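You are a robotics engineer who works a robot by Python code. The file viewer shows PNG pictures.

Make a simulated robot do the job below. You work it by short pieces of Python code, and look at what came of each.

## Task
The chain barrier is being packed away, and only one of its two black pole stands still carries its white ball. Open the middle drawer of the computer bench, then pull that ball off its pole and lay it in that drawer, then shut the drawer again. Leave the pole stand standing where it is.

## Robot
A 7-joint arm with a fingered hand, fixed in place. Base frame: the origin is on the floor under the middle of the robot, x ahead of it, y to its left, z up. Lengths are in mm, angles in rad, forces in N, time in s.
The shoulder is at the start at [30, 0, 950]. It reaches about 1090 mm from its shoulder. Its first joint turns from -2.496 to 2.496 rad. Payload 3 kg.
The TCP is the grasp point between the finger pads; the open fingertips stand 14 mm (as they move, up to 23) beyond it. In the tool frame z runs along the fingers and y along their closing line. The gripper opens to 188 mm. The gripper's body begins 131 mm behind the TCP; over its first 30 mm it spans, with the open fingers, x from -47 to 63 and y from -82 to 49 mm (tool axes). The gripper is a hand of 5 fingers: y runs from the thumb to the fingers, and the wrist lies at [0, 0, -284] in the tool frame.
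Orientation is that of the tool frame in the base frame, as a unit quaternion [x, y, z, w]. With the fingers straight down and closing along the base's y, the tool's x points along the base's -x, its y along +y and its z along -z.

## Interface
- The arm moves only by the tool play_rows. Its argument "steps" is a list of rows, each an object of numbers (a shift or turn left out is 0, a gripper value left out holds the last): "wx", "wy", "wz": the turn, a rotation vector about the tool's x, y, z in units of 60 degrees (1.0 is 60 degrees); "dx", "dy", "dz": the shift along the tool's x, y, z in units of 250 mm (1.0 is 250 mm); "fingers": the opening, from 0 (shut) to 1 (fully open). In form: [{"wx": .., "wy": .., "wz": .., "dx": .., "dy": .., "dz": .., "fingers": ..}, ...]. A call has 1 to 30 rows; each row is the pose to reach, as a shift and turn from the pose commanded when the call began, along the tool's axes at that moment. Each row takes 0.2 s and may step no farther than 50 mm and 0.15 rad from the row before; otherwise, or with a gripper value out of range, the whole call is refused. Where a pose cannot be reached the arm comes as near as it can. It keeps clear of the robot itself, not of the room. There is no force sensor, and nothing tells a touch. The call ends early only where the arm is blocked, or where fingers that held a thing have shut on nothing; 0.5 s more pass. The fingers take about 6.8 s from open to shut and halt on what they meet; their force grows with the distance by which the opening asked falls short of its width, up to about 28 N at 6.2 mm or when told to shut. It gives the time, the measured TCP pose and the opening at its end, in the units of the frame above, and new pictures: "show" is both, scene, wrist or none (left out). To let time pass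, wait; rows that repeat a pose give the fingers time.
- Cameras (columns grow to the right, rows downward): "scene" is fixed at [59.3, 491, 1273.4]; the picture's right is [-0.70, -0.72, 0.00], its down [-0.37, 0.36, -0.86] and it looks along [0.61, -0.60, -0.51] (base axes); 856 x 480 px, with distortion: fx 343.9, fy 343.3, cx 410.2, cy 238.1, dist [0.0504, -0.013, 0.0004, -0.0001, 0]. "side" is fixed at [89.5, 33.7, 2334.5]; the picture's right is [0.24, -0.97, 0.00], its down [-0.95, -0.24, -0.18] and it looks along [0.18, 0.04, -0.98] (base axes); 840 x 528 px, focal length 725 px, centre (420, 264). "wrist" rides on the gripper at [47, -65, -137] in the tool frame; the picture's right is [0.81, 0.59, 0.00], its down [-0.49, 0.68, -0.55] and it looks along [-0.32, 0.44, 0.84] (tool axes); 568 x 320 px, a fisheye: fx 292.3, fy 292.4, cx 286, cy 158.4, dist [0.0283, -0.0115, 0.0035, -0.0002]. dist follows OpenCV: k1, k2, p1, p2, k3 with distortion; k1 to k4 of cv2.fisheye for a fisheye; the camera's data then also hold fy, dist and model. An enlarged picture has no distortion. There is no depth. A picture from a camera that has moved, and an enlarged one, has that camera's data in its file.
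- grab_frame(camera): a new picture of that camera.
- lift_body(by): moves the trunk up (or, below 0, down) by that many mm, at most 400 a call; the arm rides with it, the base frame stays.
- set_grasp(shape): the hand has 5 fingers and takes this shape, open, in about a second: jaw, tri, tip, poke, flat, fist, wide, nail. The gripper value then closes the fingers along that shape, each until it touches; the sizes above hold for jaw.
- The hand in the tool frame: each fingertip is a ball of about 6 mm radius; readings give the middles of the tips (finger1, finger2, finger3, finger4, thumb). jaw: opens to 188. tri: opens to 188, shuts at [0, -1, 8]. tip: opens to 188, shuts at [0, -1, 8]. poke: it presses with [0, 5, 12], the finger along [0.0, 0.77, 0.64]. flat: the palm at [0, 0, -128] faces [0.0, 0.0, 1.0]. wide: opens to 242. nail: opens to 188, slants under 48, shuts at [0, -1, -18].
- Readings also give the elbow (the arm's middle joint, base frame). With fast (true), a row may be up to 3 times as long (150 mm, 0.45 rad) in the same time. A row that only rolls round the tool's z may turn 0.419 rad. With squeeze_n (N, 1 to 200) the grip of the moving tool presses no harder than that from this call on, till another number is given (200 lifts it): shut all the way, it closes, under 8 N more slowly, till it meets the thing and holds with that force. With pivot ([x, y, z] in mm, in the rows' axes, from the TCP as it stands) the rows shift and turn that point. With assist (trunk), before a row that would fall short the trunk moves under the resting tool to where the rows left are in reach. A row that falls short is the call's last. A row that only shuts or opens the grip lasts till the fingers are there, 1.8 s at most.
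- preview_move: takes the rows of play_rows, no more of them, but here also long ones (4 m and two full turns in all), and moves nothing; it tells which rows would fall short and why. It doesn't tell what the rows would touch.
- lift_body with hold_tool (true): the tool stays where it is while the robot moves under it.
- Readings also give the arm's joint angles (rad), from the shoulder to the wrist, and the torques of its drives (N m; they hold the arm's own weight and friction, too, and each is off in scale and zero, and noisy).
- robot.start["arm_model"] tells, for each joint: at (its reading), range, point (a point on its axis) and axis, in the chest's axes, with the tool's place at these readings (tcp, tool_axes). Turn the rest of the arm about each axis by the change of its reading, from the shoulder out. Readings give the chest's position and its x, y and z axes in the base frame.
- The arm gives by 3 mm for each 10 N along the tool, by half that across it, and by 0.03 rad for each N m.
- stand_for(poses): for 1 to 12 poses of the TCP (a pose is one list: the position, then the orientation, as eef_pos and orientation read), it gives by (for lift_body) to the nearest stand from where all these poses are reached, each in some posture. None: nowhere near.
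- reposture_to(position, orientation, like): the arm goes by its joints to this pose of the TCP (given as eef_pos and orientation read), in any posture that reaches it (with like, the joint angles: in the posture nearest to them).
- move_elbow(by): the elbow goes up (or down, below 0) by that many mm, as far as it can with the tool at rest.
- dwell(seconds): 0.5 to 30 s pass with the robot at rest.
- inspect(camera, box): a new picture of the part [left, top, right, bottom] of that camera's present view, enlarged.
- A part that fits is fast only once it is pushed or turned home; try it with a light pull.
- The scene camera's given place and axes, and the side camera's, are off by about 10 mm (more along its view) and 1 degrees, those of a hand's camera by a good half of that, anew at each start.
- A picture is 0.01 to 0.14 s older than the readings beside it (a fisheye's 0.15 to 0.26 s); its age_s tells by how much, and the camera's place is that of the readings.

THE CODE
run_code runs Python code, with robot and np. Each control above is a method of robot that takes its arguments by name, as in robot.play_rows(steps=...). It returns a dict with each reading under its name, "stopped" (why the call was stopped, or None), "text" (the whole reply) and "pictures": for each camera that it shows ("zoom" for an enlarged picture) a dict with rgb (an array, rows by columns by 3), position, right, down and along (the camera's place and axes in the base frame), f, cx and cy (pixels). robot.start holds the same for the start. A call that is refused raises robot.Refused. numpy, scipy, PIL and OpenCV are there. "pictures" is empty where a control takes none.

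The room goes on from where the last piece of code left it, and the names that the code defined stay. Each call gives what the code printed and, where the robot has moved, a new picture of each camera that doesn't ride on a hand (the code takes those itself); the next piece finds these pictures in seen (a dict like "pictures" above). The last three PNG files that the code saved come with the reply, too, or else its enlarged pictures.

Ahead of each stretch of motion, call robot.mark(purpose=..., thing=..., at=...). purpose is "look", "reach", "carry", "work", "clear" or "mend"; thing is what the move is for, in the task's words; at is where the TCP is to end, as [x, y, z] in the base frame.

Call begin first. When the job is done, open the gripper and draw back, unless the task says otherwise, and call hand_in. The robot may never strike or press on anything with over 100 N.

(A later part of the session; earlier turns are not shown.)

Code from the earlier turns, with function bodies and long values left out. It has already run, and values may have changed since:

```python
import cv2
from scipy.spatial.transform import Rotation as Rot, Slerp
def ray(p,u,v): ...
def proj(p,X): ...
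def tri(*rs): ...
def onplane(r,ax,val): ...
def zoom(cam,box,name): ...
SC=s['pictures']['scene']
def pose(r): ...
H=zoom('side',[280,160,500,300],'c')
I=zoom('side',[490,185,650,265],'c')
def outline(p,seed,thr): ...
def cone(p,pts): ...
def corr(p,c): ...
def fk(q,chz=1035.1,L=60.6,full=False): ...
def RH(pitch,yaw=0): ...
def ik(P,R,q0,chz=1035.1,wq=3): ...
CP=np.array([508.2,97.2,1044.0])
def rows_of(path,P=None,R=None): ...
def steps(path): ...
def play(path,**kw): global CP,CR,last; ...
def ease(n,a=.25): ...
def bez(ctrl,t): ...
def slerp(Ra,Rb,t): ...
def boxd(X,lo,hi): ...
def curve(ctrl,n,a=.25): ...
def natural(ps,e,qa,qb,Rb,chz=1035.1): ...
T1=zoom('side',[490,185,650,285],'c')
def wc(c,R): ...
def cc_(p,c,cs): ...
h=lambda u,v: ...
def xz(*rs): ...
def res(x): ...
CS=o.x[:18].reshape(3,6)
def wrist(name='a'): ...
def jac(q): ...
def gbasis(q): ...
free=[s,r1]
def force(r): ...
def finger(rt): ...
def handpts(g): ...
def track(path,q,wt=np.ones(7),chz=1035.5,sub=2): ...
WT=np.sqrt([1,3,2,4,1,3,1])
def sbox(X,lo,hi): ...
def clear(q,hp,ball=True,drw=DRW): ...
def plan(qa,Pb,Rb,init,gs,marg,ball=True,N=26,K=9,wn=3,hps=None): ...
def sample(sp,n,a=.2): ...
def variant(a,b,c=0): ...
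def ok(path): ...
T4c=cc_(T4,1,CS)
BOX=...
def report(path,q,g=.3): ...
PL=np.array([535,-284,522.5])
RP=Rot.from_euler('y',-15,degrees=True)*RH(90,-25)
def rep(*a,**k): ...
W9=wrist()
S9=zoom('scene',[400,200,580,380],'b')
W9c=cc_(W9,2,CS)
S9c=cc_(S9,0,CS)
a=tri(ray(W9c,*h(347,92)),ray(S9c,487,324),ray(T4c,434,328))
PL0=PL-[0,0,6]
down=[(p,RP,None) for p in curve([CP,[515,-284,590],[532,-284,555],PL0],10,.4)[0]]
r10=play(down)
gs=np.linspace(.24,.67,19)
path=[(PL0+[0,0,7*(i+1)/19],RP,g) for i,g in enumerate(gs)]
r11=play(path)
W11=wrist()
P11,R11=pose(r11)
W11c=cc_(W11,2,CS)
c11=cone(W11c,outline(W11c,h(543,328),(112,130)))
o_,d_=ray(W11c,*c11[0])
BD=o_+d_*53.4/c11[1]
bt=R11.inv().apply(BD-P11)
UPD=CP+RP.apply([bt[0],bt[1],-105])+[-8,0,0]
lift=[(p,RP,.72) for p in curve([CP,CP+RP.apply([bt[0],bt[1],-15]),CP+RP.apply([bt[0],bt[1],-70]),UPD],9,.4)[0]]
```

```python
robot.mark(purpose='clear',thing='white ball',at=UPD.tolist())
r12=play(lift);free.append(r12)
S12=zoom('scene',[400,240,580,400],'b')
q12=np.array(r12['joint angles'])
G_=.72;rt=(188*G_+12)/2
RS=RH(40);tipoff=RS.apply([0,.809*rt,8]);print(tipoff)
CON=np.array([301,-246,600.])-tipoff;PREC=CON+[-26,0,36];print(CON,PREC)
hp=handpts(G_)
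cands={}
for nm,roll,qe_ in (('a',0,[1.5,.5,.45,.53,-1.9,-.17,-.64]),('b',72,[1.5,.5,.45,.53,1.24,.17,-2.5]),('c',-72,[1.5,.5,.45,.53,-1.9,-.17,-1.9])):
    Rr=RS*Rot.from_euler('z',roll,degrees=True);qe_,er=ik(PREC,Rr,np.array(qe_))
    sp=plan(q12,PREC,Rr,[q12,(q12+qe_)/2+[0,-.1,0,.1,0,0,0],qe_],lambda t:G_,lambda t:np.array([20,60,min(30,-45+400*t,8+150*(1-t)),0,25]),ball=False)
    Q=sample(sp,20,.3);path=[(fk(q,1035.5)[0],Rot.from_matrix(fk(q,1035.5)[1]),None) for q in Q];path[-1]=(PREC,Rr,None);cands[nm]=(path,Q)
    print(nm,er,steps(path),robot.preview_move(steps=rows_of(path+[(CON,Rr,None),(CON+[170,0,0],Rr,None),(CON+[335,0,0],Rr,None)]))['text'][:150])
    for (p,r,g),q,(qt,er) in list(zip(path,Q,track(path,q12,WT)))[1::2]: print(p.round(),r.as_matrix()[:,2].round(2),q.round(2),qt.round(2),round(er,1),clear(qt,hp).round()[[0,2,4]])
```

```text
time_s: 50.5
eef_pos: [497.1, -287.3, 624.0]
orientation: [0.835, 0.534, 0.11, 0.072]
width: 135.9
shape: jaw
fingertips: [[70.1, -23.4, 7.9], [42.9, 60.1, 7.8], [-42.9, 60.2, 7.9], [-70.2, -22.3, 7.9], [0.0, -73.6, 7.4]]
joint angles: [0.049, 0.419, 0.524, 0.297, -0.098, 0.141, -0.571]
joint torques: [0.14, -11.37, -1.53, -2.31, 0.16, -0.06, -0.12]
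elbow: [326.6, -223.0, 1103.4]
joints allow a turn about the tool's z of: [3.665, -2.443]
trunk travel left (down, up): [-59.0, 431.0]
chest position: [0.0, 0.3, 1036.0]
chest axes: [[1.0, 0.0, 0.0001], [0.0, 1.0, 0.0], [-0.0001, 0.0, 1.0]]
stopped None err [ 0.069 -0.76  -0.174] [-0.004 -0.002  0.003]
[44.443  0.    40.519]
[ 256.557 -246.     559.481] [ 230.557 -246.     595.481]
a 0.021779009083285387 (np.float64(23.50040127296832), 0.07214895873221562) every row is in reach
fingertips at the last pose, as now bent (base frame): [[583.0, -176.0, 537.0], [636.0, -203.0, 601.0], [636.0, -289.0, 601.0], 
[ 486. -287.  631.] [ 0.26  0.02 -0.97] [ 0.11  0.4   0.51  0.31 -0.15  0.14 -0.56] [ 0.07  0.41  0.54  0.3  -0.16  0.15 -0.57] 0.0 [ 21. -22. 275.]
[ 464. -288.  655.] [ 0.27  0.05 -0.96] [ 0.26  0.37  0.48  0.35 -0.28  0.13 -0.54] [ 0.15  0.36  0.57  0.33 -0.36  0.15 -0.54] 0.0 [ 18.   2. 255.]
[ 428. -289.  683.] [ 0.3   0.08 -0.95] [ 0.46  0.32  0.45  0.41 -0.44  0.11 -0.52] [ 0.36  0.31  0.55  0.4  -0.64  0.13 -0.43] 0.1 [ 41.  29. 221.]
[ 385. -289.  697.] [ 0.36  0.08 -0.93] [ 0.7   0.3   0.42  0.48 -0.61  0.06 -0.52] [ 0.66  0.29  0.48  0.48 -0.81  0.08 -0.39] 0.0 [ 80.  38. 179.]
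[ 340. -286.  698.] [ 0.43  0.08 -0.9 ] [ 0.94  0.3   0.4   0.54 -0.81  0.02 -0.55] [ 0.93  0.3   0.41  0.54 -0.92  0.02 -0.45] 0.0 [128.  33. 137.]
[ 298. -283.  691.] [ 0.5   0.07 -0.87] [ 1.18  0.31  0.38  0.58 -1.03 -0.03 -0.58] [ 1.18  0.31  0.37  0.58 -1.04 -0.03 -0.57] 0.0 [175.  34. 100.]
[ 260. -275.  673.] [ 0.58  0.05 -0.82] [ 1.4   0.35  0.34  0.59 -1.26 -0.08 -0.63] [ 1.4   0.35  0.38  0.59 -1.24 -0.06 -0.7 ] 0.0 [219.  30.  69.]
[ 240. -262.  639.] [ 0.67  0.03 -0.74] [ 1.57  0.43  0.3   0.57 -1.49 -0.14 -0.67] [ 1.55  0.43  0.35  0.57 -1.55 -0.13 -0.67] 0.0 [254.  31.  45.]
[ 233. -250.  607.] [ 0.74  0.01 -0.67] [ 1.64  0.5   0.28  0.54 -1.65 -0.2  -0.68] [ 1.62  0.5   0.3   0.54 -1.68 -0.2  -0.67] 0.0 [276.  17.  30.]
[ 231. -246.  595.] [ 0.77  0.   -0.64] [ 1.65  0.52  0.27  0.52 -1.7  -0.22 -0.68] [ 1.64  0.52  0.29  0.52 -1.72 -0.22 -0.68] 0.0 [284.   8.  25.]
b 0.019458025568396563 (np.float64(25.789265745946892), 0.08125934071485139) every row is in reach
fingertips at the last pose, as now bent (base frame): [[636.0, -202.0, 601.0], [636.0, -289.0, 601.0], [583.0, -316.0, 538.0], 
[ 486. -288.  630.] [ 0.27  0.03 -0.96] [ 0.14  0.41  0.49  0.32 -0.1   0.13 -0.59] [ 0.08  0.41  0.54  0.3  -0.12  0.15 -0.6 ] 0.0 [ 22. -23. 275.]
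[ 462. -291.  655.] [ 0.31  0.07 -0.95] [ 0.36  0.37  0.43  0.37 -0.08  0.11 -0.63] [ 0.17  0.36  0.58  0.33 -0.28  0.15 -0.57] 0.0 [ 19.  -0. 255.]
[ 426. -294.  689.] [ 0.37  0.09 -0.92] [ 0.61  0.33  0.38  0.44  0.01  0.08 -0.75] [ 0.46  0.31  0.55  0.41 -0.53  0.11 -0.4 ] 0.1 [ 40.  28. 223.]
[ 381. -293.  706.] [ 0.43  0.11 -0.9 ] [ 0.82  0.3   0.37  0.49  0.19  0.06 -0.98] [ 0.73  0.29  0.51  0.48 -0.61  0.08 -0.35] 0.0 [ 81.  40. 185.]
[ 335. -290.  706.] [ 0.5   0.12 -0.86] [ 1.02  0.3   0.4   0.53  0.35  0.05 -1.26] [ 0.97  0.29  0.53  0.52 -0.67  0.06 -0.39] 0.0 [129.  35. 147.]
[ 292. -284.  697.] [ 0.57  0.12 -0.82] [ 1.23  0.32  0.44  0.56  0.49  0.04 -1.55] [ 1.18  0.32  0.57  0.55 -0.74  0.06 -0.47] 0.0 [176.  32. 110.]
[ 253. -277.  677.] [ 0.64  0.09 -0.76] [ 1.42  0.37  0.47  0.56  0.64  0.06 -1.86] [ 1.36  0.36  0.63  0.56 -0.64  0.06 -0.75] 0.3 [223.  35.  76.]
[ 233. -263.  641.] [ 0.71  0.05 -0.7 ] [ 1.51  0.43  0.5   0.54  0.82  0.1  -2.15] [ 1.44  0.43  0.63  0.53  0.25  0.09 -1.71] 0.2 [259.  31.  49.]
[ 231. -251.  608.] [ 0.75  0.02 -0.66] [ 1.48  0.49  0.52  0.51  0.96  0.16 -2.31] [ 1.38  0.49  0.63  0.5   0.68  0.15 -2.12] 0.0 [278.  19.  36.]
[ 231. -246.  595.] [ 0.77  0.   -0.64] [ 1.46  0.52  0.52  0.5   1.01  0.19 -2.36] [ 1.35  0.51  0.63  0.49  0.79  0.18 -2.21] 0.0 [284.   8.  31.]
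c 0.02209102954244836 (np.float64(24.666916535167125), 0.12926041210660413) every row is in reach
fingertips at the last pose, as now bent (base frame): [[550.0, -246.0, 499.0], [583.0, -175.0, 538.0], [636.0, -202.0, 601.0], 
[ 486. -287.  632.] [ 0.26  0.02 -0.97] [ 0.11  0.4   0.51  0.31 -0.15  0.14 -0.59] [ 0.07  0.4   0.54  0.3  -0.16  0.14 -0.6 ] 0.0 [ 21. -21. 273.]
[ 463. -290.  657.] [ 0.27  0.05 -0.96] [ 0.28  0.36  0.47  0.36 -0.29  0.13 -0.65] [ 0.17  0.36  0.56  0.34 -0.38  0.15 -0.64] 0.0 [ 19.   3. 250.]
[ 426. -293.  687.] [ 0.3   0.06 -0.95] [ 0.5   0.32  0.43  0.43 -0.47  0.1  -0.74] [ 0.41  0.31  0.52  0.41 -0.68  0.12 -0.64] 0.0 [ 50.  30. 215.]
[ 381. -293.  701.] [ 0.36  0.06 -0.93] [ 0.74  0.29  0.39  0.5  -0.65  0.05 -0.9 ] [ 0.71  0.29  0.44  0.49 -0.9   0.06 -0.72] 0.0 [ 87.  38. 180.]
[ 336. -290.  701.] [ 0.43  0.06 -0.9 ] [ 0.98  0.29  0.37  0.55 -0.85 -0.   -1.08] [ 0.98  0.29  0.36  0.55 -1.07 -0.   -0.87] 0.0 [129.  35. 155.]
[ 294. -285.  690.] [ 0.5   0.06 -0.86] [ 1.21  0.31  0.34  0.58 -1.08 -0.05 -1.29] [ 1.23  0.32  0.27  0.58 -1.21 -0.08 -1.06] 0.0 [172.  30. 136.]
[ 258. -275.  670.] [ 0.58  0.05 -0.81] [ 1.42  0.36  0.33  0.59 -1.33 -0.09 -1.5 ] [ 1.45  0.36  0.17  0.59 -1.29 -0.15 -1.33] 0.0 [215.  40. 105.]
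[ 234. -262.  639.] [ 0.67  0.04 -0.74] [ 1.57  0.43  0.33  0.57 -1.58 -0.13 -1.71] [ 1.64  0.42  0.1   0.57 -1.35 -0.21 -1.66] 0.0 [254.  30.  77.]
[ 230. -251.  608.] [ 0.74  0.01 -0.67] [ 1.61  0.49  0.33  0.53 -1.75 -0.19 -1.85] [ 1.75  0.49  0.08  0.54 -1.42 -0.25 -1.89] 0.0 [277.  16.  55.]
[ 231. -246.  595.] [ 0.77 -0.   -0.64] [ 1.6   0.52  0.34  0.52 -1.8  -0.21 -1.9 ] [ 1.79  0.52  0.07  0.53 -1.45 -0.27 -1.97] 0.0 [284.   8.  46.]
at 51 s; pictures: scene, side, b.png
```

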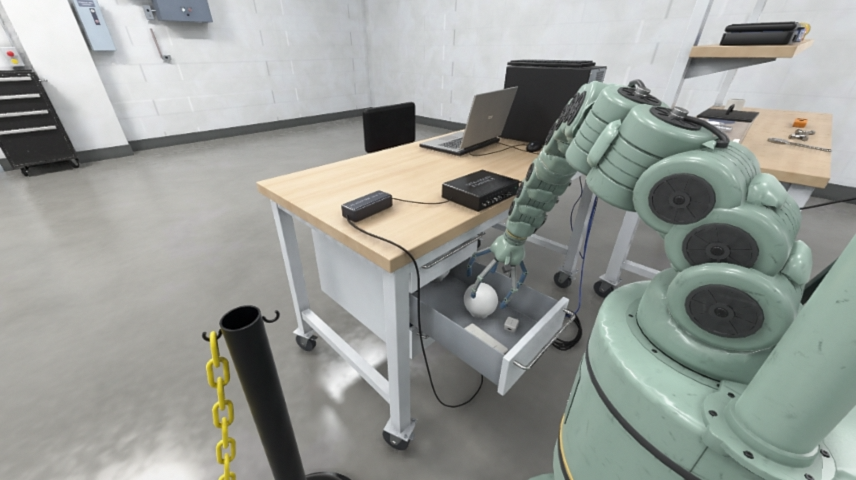

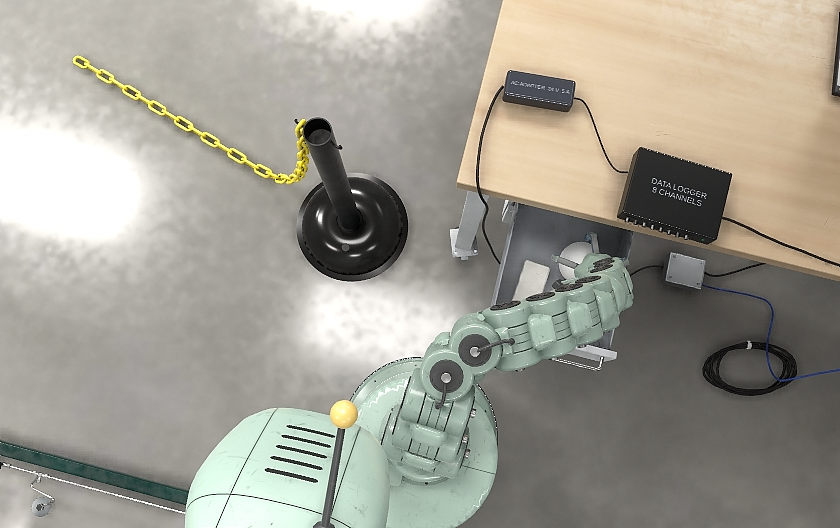

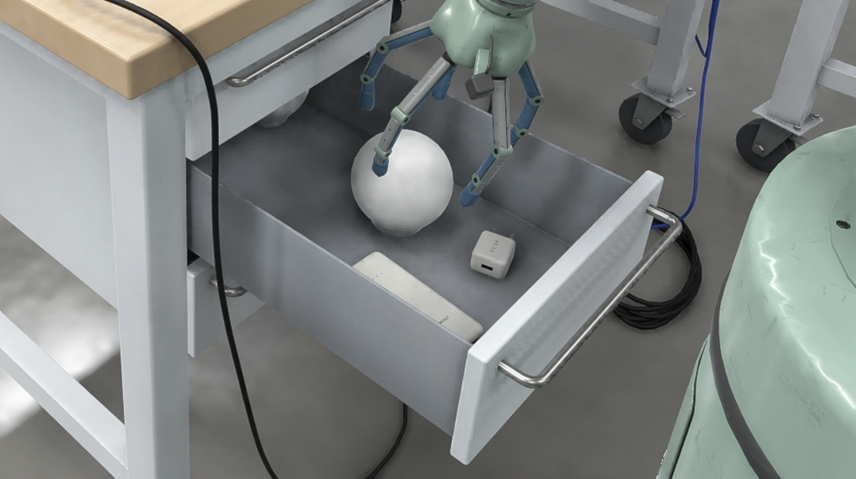

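```python
SCc=cc_(SC,0,CS)
for q_ in ((590,335),(575,385),(560,430),(553,470)):
    o_,d_=ray(SCc,*q_);t=-(o_[:2]@d_[:2])/(d_[:2]@d_[:2]);X=o_+t*d_;print('body',round(np.hypot(*X[:2])),round(X[2]))
CON=np.array([298,-255,600.])-tipoff;PREC=CON+[-24,0,36]
qe_,er=ik(PREC,RS,np.array([1.5,.5,.45,.53,-1.9,-.17,-.64]))
sp=plan(q12,PREC,RS,[q12,(q12+qe_)/2+[0,-.1,0,.1,0,0,0],qe_],lambda t:G_,lambda t:np.array([20,60,min(30,-45+400*t,8+150*(1-t)),0,25]),ball=False)
Qd=sp(np.linspace(0,1,120));Pd=[fk(q,1035.5)[0] for q in Qd];Rd=[fk(q,1035.5)[1] for q in Qd]
for t in np.linspace(0,1,15)[1:]: Pd.append(bez([PREC,PREC+[-3,1,-15],CON+[-12,0,0],CON],t));Rd.append(RS.as_matrix())
Pd=np.array(Pd);L=np.r_[0,np.cumsum(np.linalg.norm(np.diff(Pd,axis=0),axis=1))];sl=Slerp(L,Rot.from_matrix(Rd))
path=[(np.array([np.interp(l,L,Pd[:,j]) for j in range(3)]),sl(min(l,L[-1])),None) for l in ease(22,.3)*L[-1]]
BOX['bar']=([268,-380,587],[280,-105,599])
print('ball',min(np.linalg.norm(p+r.apply(hp)-BD,axis=1).min()-60.5 for p,r,g in path))
b=rep(path[:-4],q12,g=G_);b2=rep(path,q12,g=G_)
print(steps(path))
assert ok(path+[(CON+[170,0,0],RS,None),(CON+[338,0,0],RS,None)]) and b['front']>8 and b2['bar']>8 and b['table']>25
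robot.mark(purpose='reach',thing='middle drawer',at=CON.tolist())
r13=play(path);print(force(r13))
W13=wrist();S13=zoom('scene',[460,270,610,400],'b');T13=zoom('side',[470,270,640,400],'c')
```

```text
body 150 895
body 148 784
body 148 663
body 138 539
ball 34.15788385355471
[ 492. -286.  625.] [ 0.05  0.42  0.53  0.3  -0.11  0.14 -0.57] 0.0
[ 451. -289.  667.] [ 0.21  0.34  0.57  0.35 -0.47  0.15 -0.5 ] 0.0
[ 367. -289.  699.] [ 0.78  0.29  0.44  0.51 -0.87  0.05 -0.39] 0.0
[ 276. -281.  683.] [ 1.31  0.33  0.36  0.59 -1.15 -0.05 -0.63] 0.0
[ 232. -259.  609.] [ 1.62  0.49  0.29  0.53 -1.69 -0.2  -0.62] 0.0
[ 229. -255.  589.] [ 1.63  0.53  0.27  0.51 -1.73 -0.23 -0.62] 0.0
{'table': 35, 'cord': 155, 'tophandle': 40, 'topfront': 62, 'wallR': 34, 'wallL': 113, 'front': 28, 'bank': 90, 'charger': 75, 'pole': 513, 'bar': 23}
[ 492. -286.  625.] [ 0.05  0.42  0.53  0.3  -0.11  0.14 -0.57] 0.0
[ 451. -289.  667.] [ 0.21  0.34  0.57  0.35 -0.47  0.15 -0.5 ] 0.0
[ 367. -289.  699.] [ 0.78  0.29  0.44  0.51 -0.87  0.05 -0.39] 0.0
[ 276. -281.  683.] [ 1.31  0.33  0.36  0.59 -1.15 -0.05 -0.63] 0.0
[ 232. -259.  609.] [ 1.62  0.49  0.29  0.53 -1.69 -0.2  -0.62] 0.0
[ 251. -255.  560.] [ 1.5   0.56  0.27  0.48 -1.64 -0.27 -0.6 ] 0.0
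[ 254. -255.  559.] [ 1.49  0.56  0.27  0.48 -1.63 -0.27 -0.6 ] 0.0
{'table': 35, 'cord': 155, 'tophandle': 40, 'topfront': 62, 'wallR': 34, 'wallL': 104, 'front': 2, 'bank': 90, 'charger': 75, 'pole': 513, 'bar': 2}
(np.float64(23.340283963616756), 0.07977423975754781)
Traceback (most recent call last):
  File "code36", line 16, in <module>
    assert ok(path+[(CON+[170,0,0],RS,None),(CON+[338,0,0],RS,None)]) and b['front']>8 and b2['bar']>8 and b['table']>25
           ^^^^^^^^^^^^^^^^^^^^^^^^^^^^^^^^^^^^^^^^^^^^^^^^^^^^^^^^^^^^^^^^^^^^^^^^^^^^^^^^^^^^^^^^^^^^^^^^^^^^^^^^^^^^^
AssertionError
at 51 s; pictures: scene, side
```

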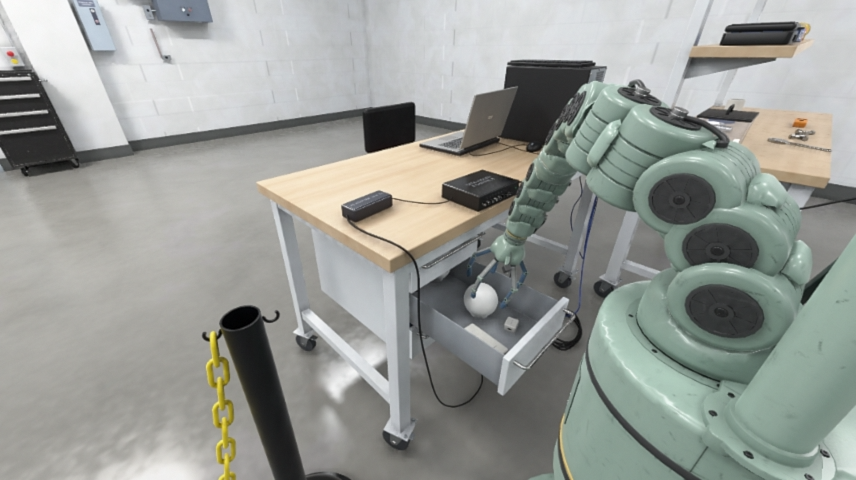

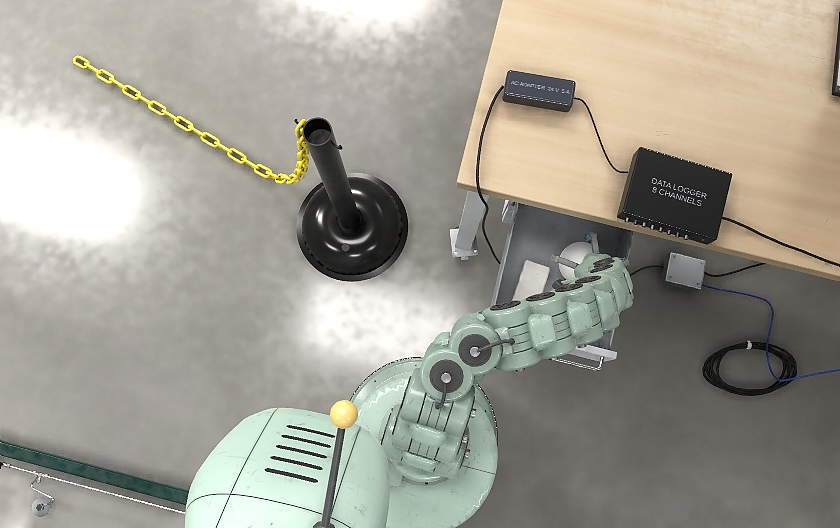

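```python
CON=np.array([298,-255,602.])-tipoff
Pd=[fk(q,1035.5)[0] for q in Qd];Rd=[fk(q,1035.5)[1] for q in Qd]
for t in np.linspace(0,1,15)[1:]: Pd.append(bez([PREC,PREC+[0,0,-10],CON+[-10,0,14],CON],t));Rd.append(RS.as_matrix())
Pd=np.array(Pd);L=np.r_[0,np.cumsum(np.linalg.norm(np.diff(Pd,axis=0),axis=1))];sl=Slerp(L,Rot.from_matrix(Rd))
path=[(np.array([np.interp(l,L,Pd[:,j]) for j in range(3)]),sl(min(l,L[-1])),None) for l in ease(22,.3)*L[-1]]
b2=rep(path,q12,g=G_)
assert ok(path+[(CON+[170,0,0],RS,None),(CON+[338,0,0],RS,None)]) and b2['bar']>6
robot.mark(purpose='reach',thing='middle drawer',at=CON.tolist())
r13=play(path);print(force(r13))
W13=wrist();S13=zoom('scene',[460,270,610,400],'b');T13=zoom('side',[470,270,640,400],'c')
```

```text
[ 492. -286.  625.] [ 0.05  0.42  0.53  0.3  -0.11  0.14 -0.57] 0.0
[ 452. -289.  666.] [ 0.21  0.34  0.57  0.35 -0.47  0.15 -0.5 ] 0.0
[ 369. -289.  699.] [ 0.77  0.29  0.44  0.5  -0.86  0.05 -0.38] 0.0
[ 279. -282.  685.] [ 1.29  0.33  0.36  0.59 -1.13 -0.05 -0.62] 0.0
[ 233. -260.  613.] [ 1.61  0.48  0.3   0.54 -1.67 -0.19 -0.62] 0.0
[ 252. -255.  564.] [ 1.5   0.56  0.27  0.48 -1.64 -0.27 -0.61] 0.0
[ 254. -255.  561.] [ 1.49  0.56  0.27  0.48 -1.63 -0.27 -0.61] 0.0
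{'table': 34, 'cord': 155, 'tophandle': 40, 'topfront': 62, 'wallR': 34, 'wallL': 104, 'front': 2, 'bank': 90, 'charger': 75, 'pole': 513, 'bar': 8}
time_s: 55.7
eef_pos: [252.8, -254.5, 562.6]
orientation: [0.64, 0.641, 0.3, 0.3]
width: 135.8
shape: jaw
fingertips: [[70.1, -23.4, 7.9], [42.9, 60.1, 7.8], [-43.3, 59.9, 7.5], [-70.2, -22.3, 7.9], [0.0, -73.6, 7.4]]
joint angles: [1.723, 0.555, 0.031, 0.492, -1.368, -0.293, -0.644]
joint torques: [-0.4, -8.02, 0.45, 1.75, -0.78, -1.03, -0.12]
elbow: [-32.4, -337.4, 950.0]
joints allow a turn about the tool's z of: [3.665, -2.618]
trunk travel left (down, up): [-59.0, 431.0]
chest position: [0.1, 0.3, 1036.0]
chest axes: [[1.0, 0.0, 0.0], [0.0, 1.0, 0.0], [0.0, 0.0, 1.0]]
stopped None err [-0.757  0.5    1.119] [-0.001 -0.003  0.001]
[-2.445 -0.631  1.683]
at 56 s; pictures: scene, side, a.png, b.png, c.png
```

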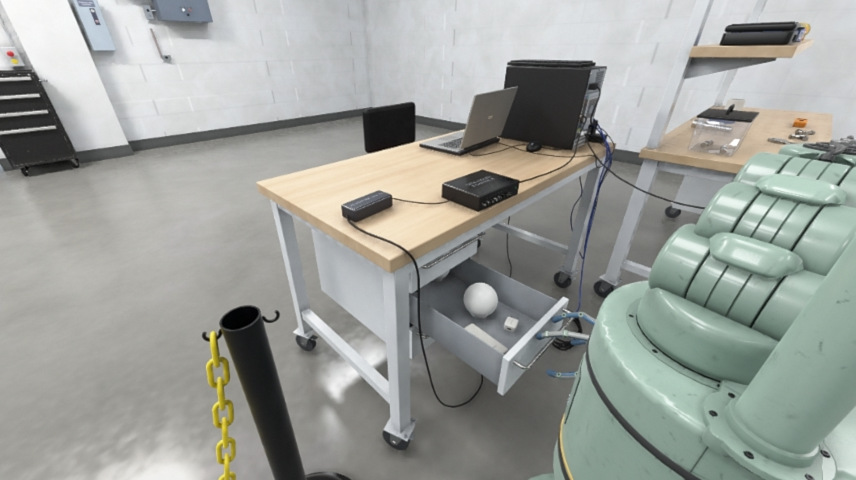

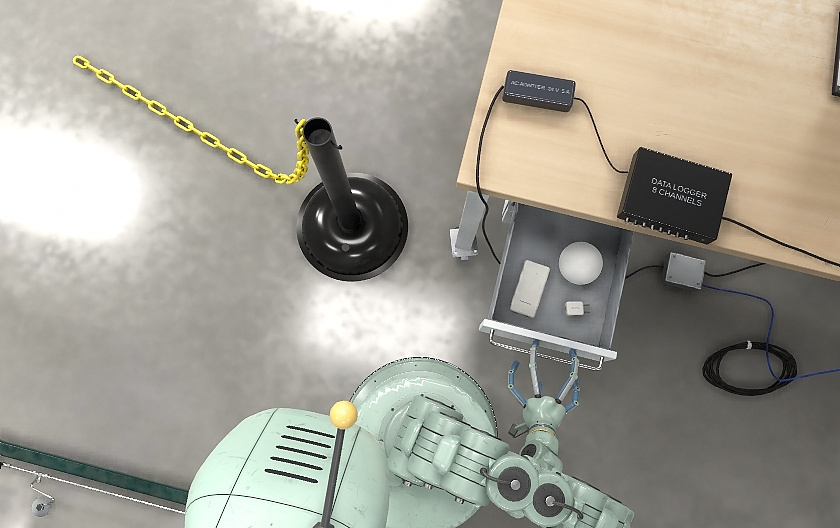

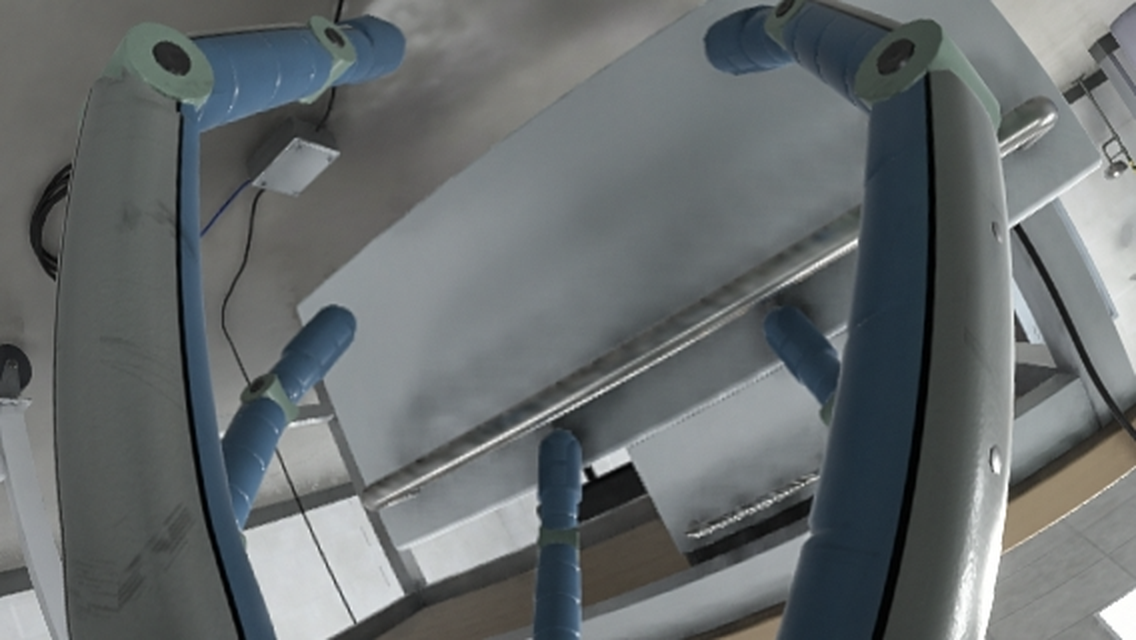

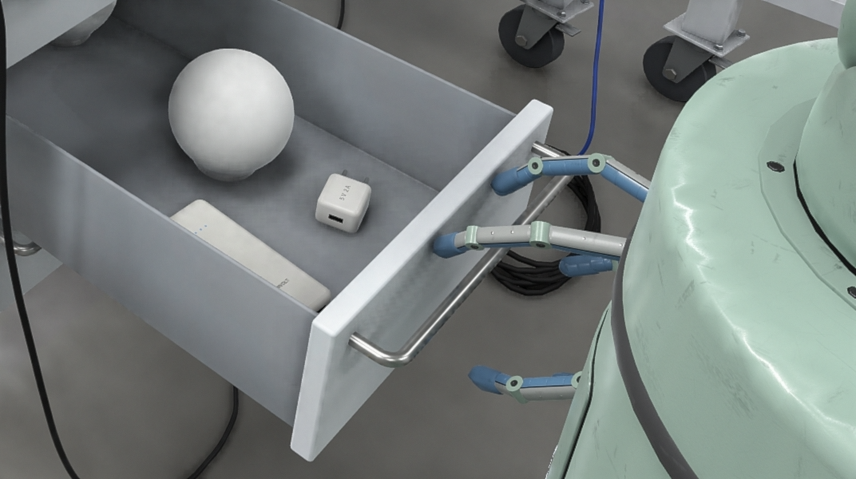

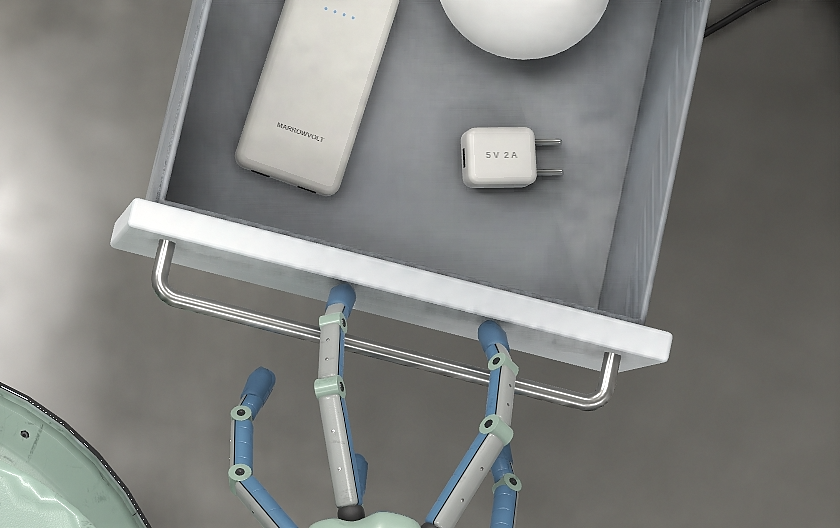

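```python
xo=onplane(ray(cc_(T13,1,CS),420,361),2,593)[0];xc=onplane(ray(cc_(I,1,CS),440,268),2,593)[0];print(xo,xc,xc-xo)
SH=CON+[xc-xo+2,2,0]
path=[(CP+(SH-CP)*t,RS,None) for t in (1-np.cos(np.pi*np.arange(1,27)/26))/2]
assert 320<xc-xo<340 and ok(path)
robot.mark(purpose='work',thing='middle drawer',at=SH.tolist())
r14=play(path);print(force(r14))
W14=wrist();S14=zoom('scene',[400,240,500,330],'b');T14=zoom('side',[490,185,650,285],'c')
```

```text
274.63426456113547 604.2631746263155 329.62891006518004
time_s: 61.4
eef_pos: [583.1, -253.9, 564.0]
orientation: [0.641, 0.639, 0.3, 0.3]
width: 135.0
shape: jaw
fingertips: [[70.1, -23.4, 7.9], [44.0, 59.1, 7.3], [-42.8, 58.8, 6.1], [-70.2, -22.3, 7.9], [0.0, -73.6, 7.4]]
joint angles: [0.782, 0.553, -0.045, 0.375, -0.679, -0.295, -0.019]
joint torques: [-2.09, -17.04, -1.61, -8.31, -0.24, -3.54, -0.2]
elbow: [314.4, -257.2, 970.4]
joints allow a turn about the tool's z of: [2.967, -2.967]
trunk travel left (down, up): [-59.0, 431.0]
chest position: [-1.3, -0.5, 1035.4]
chest axes: [[1.0, 0.0, 0.0002], [0.0, 1.0, 0.0], [-0.0002, 0.0, 1.0]]
stopped None err [-2.086 -0.9    2.519] [ 0.001 -0.004 -0.003]
[-4.79  -0.475  0.747]
at 61 s; pictures: scene, side, a.png, b.png, c.png
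```

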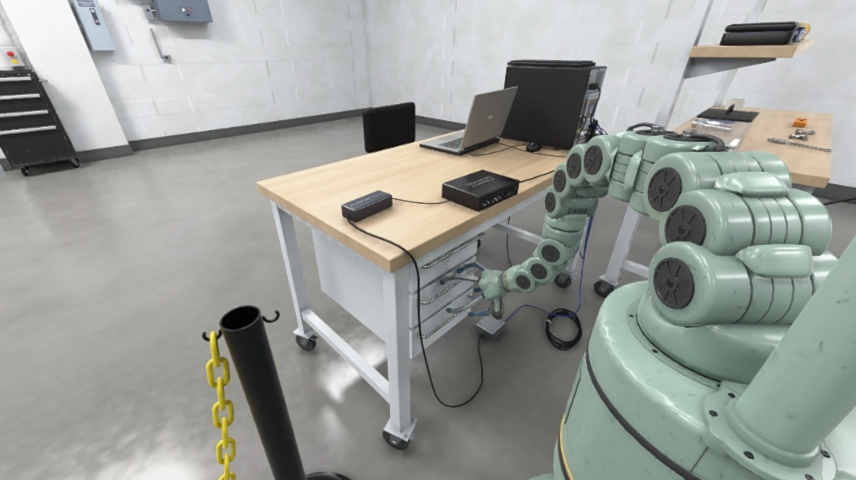

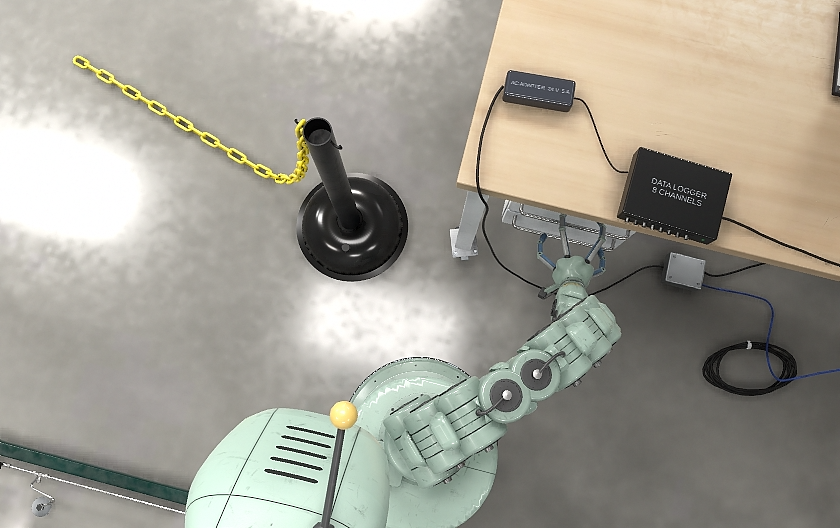

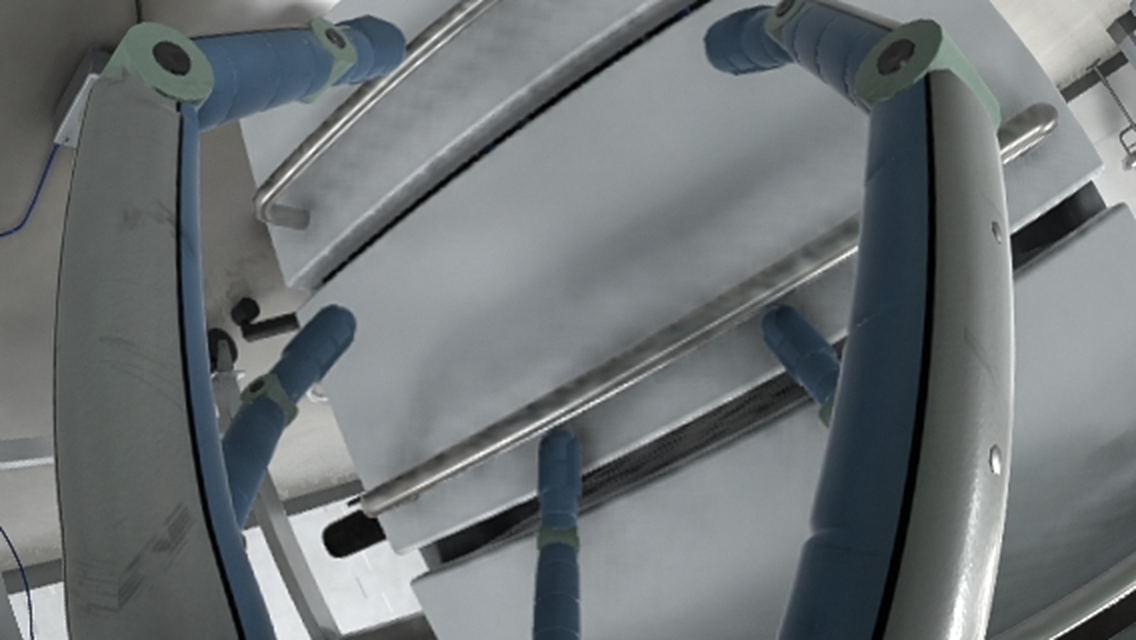

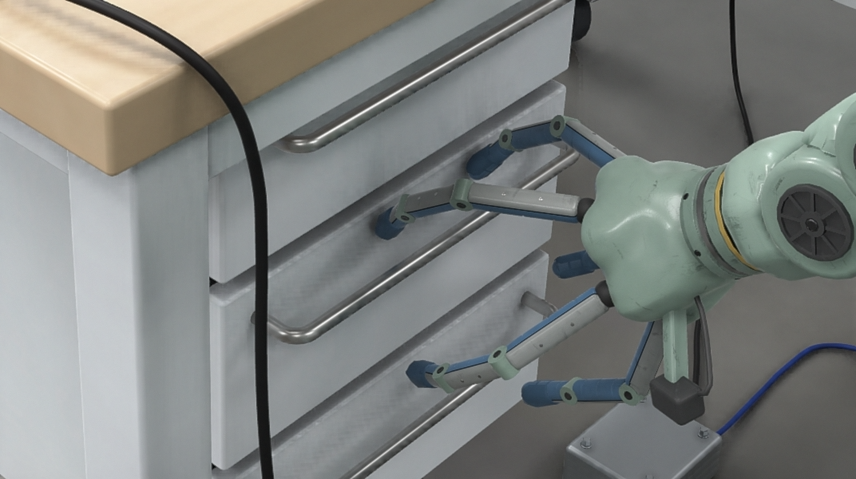

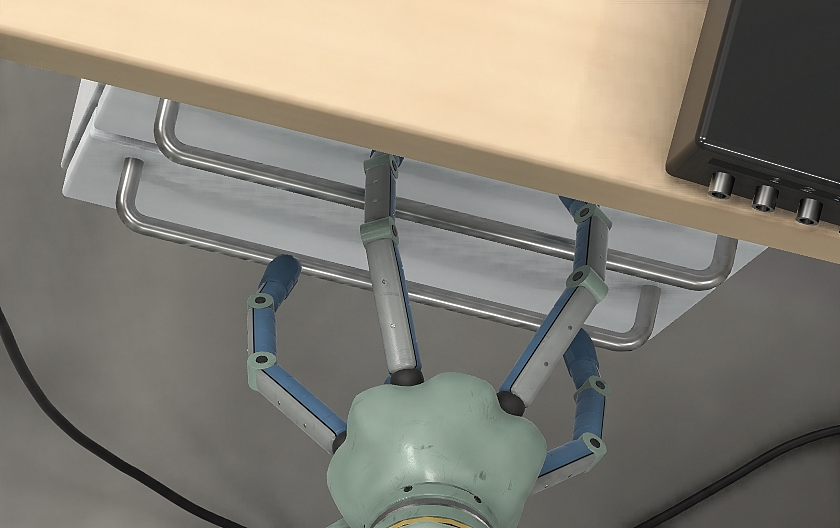

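```python
def shift(a,b,box):
    x0,y0,x1,y1=box;f=lambda p:cv2.cvtColor(p['rgb'],cv2.COLOR_RGB2GRAY)
    m=cv2.matchTemplate(f(b)[y0-15:y1+15,x0-15:x1+15],f(a)[y0:y1,x0:x1],cv2.TM_CCOEFF_NORMED);return np.array(cv2.minMaxLoc(m)[3])-15,round(float(m.max()),2)
sh=shift(T1,T14,(150,120,230,175));print('handle shift px (2 px per mm)',sh)
assert np.abs(sh[0]).max()<=2
BK=CP+[-130,0,105]
path=[(p,RS,None) for p in curve([CP,CP+[-30,0,42],BK],9,.4)[0]]
assert ok(path)
robot.mark(purpose='clear',thing='middle drawer',at=BK.tolist())
r15=play(path)
S15=zoom('scene',[400,240,500,330],'a');T15=zoom('side',[490,185,650,285],'b');H15=zoom('side',[280,160,500,300],'c')
print('handle',shift(T1,T15,(150,120,230,175)),'stand base',shift(H,H15,(60,200,380,470)))
```

```text
handle shift px (2 px per mm) (array([0, 0]), 0.99)
time_s: 63.5
eef_pos: [456.5, -250.2, 667.4]
orientation: [0.64, 0.642, 0.298, 0.3]
width: 136.1
shape: jaw
fingertips: [[70.1, -23.4, 7.9], [42.8, 60.0, 6.9], [-44.3, 60.0, 6.5], [-70.2, -22.3, 7.9], [0.0, -73.6, 7.4]]
joint angles: [1.035, 0.419, -0.054, 0.555, -0.784, -0.374, -0.281]
joint torques: [-0.08, -10.93, 1.12, 0.16, -0.44, -0.79, -0.05]
elbow: [226.2, -298.2, 1071.2]
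joints allow a turn about the tool's z of: [3.491, -3.316]
trunk travel left (down, up): [-59.0, 431.0]
chest position: [-1.2, -0.5, 1035.4]
chest axes: [[1.0, 0.0, 0.0001], [0.0, 1.0, 0.0], [-0.0001, 0.0, 1.0]]
stopped None err [1.314 2.8   0.919] [-0.004 -0.     0.001]
handle (array([0, 0]), 0.99) stand base (array([0, 0]), 1.0)
at 64 s; pictures: scene, side, a.png, b.png, c.png
```

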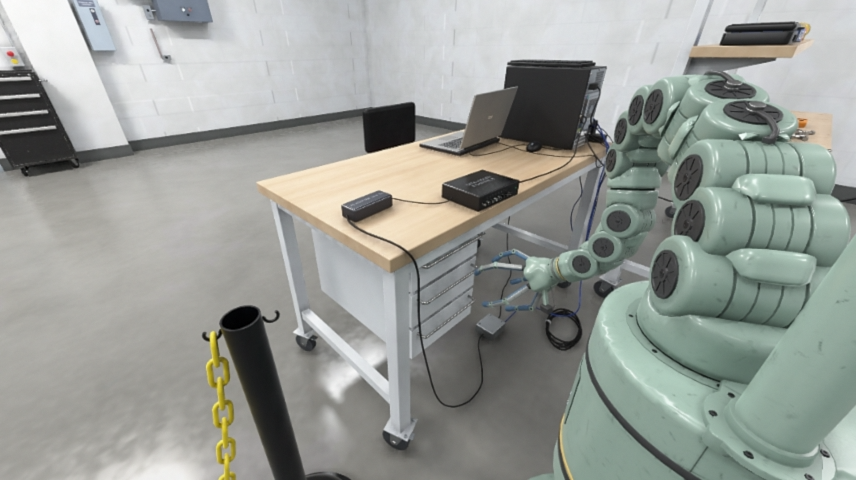

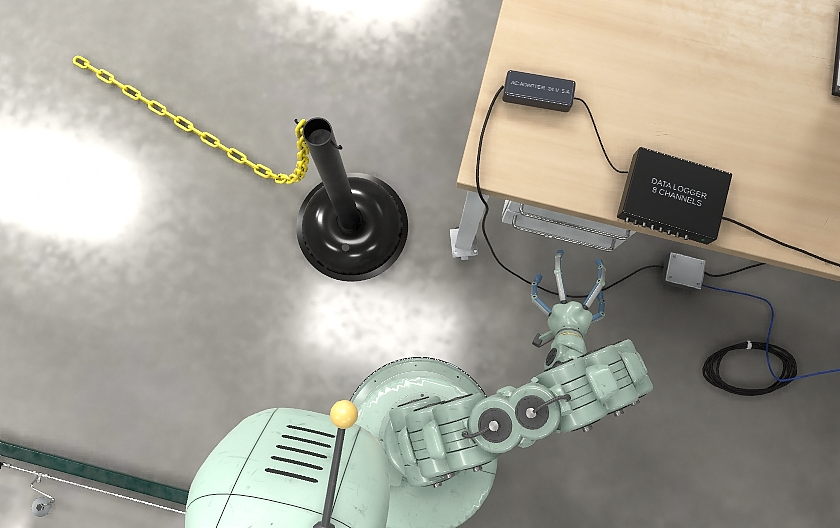

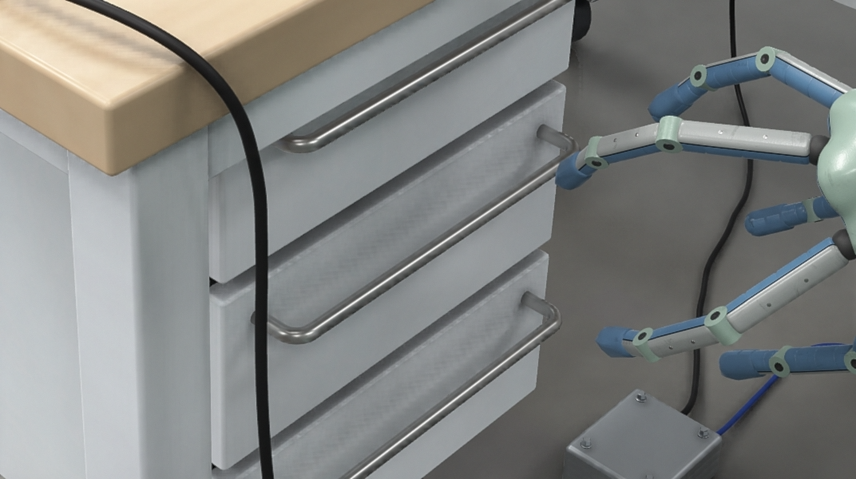

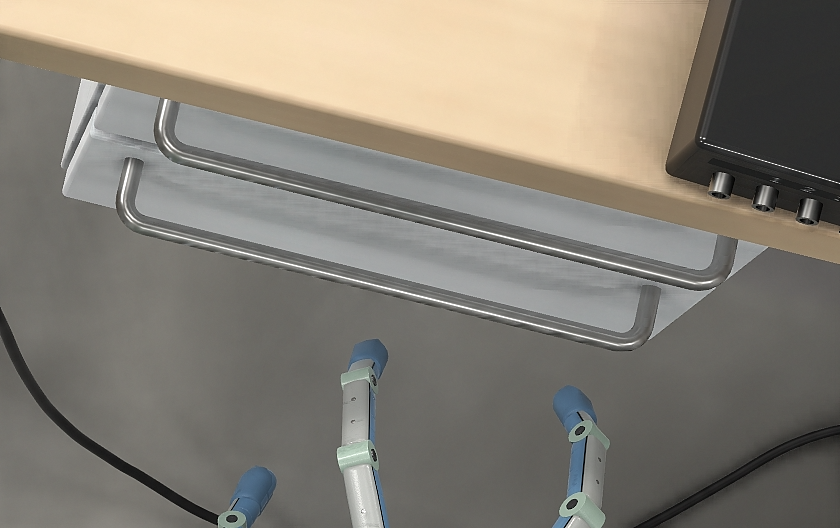

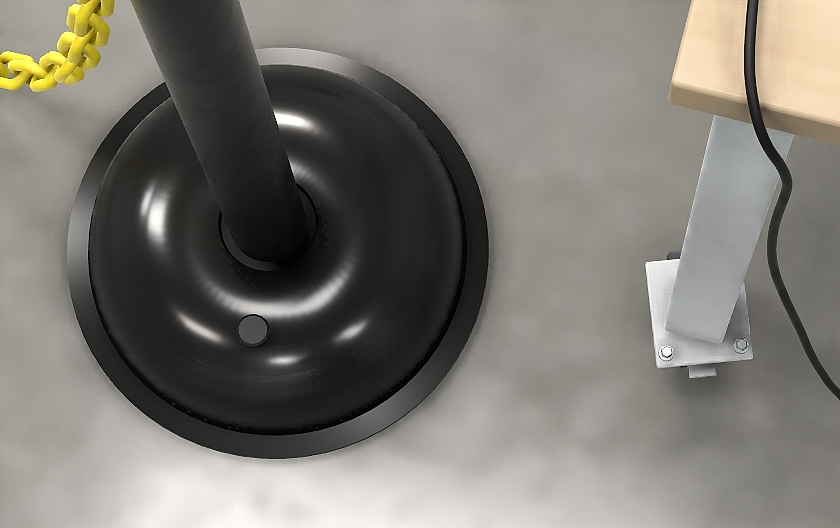

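Request:
hand_in()

```text
Handed in.
```

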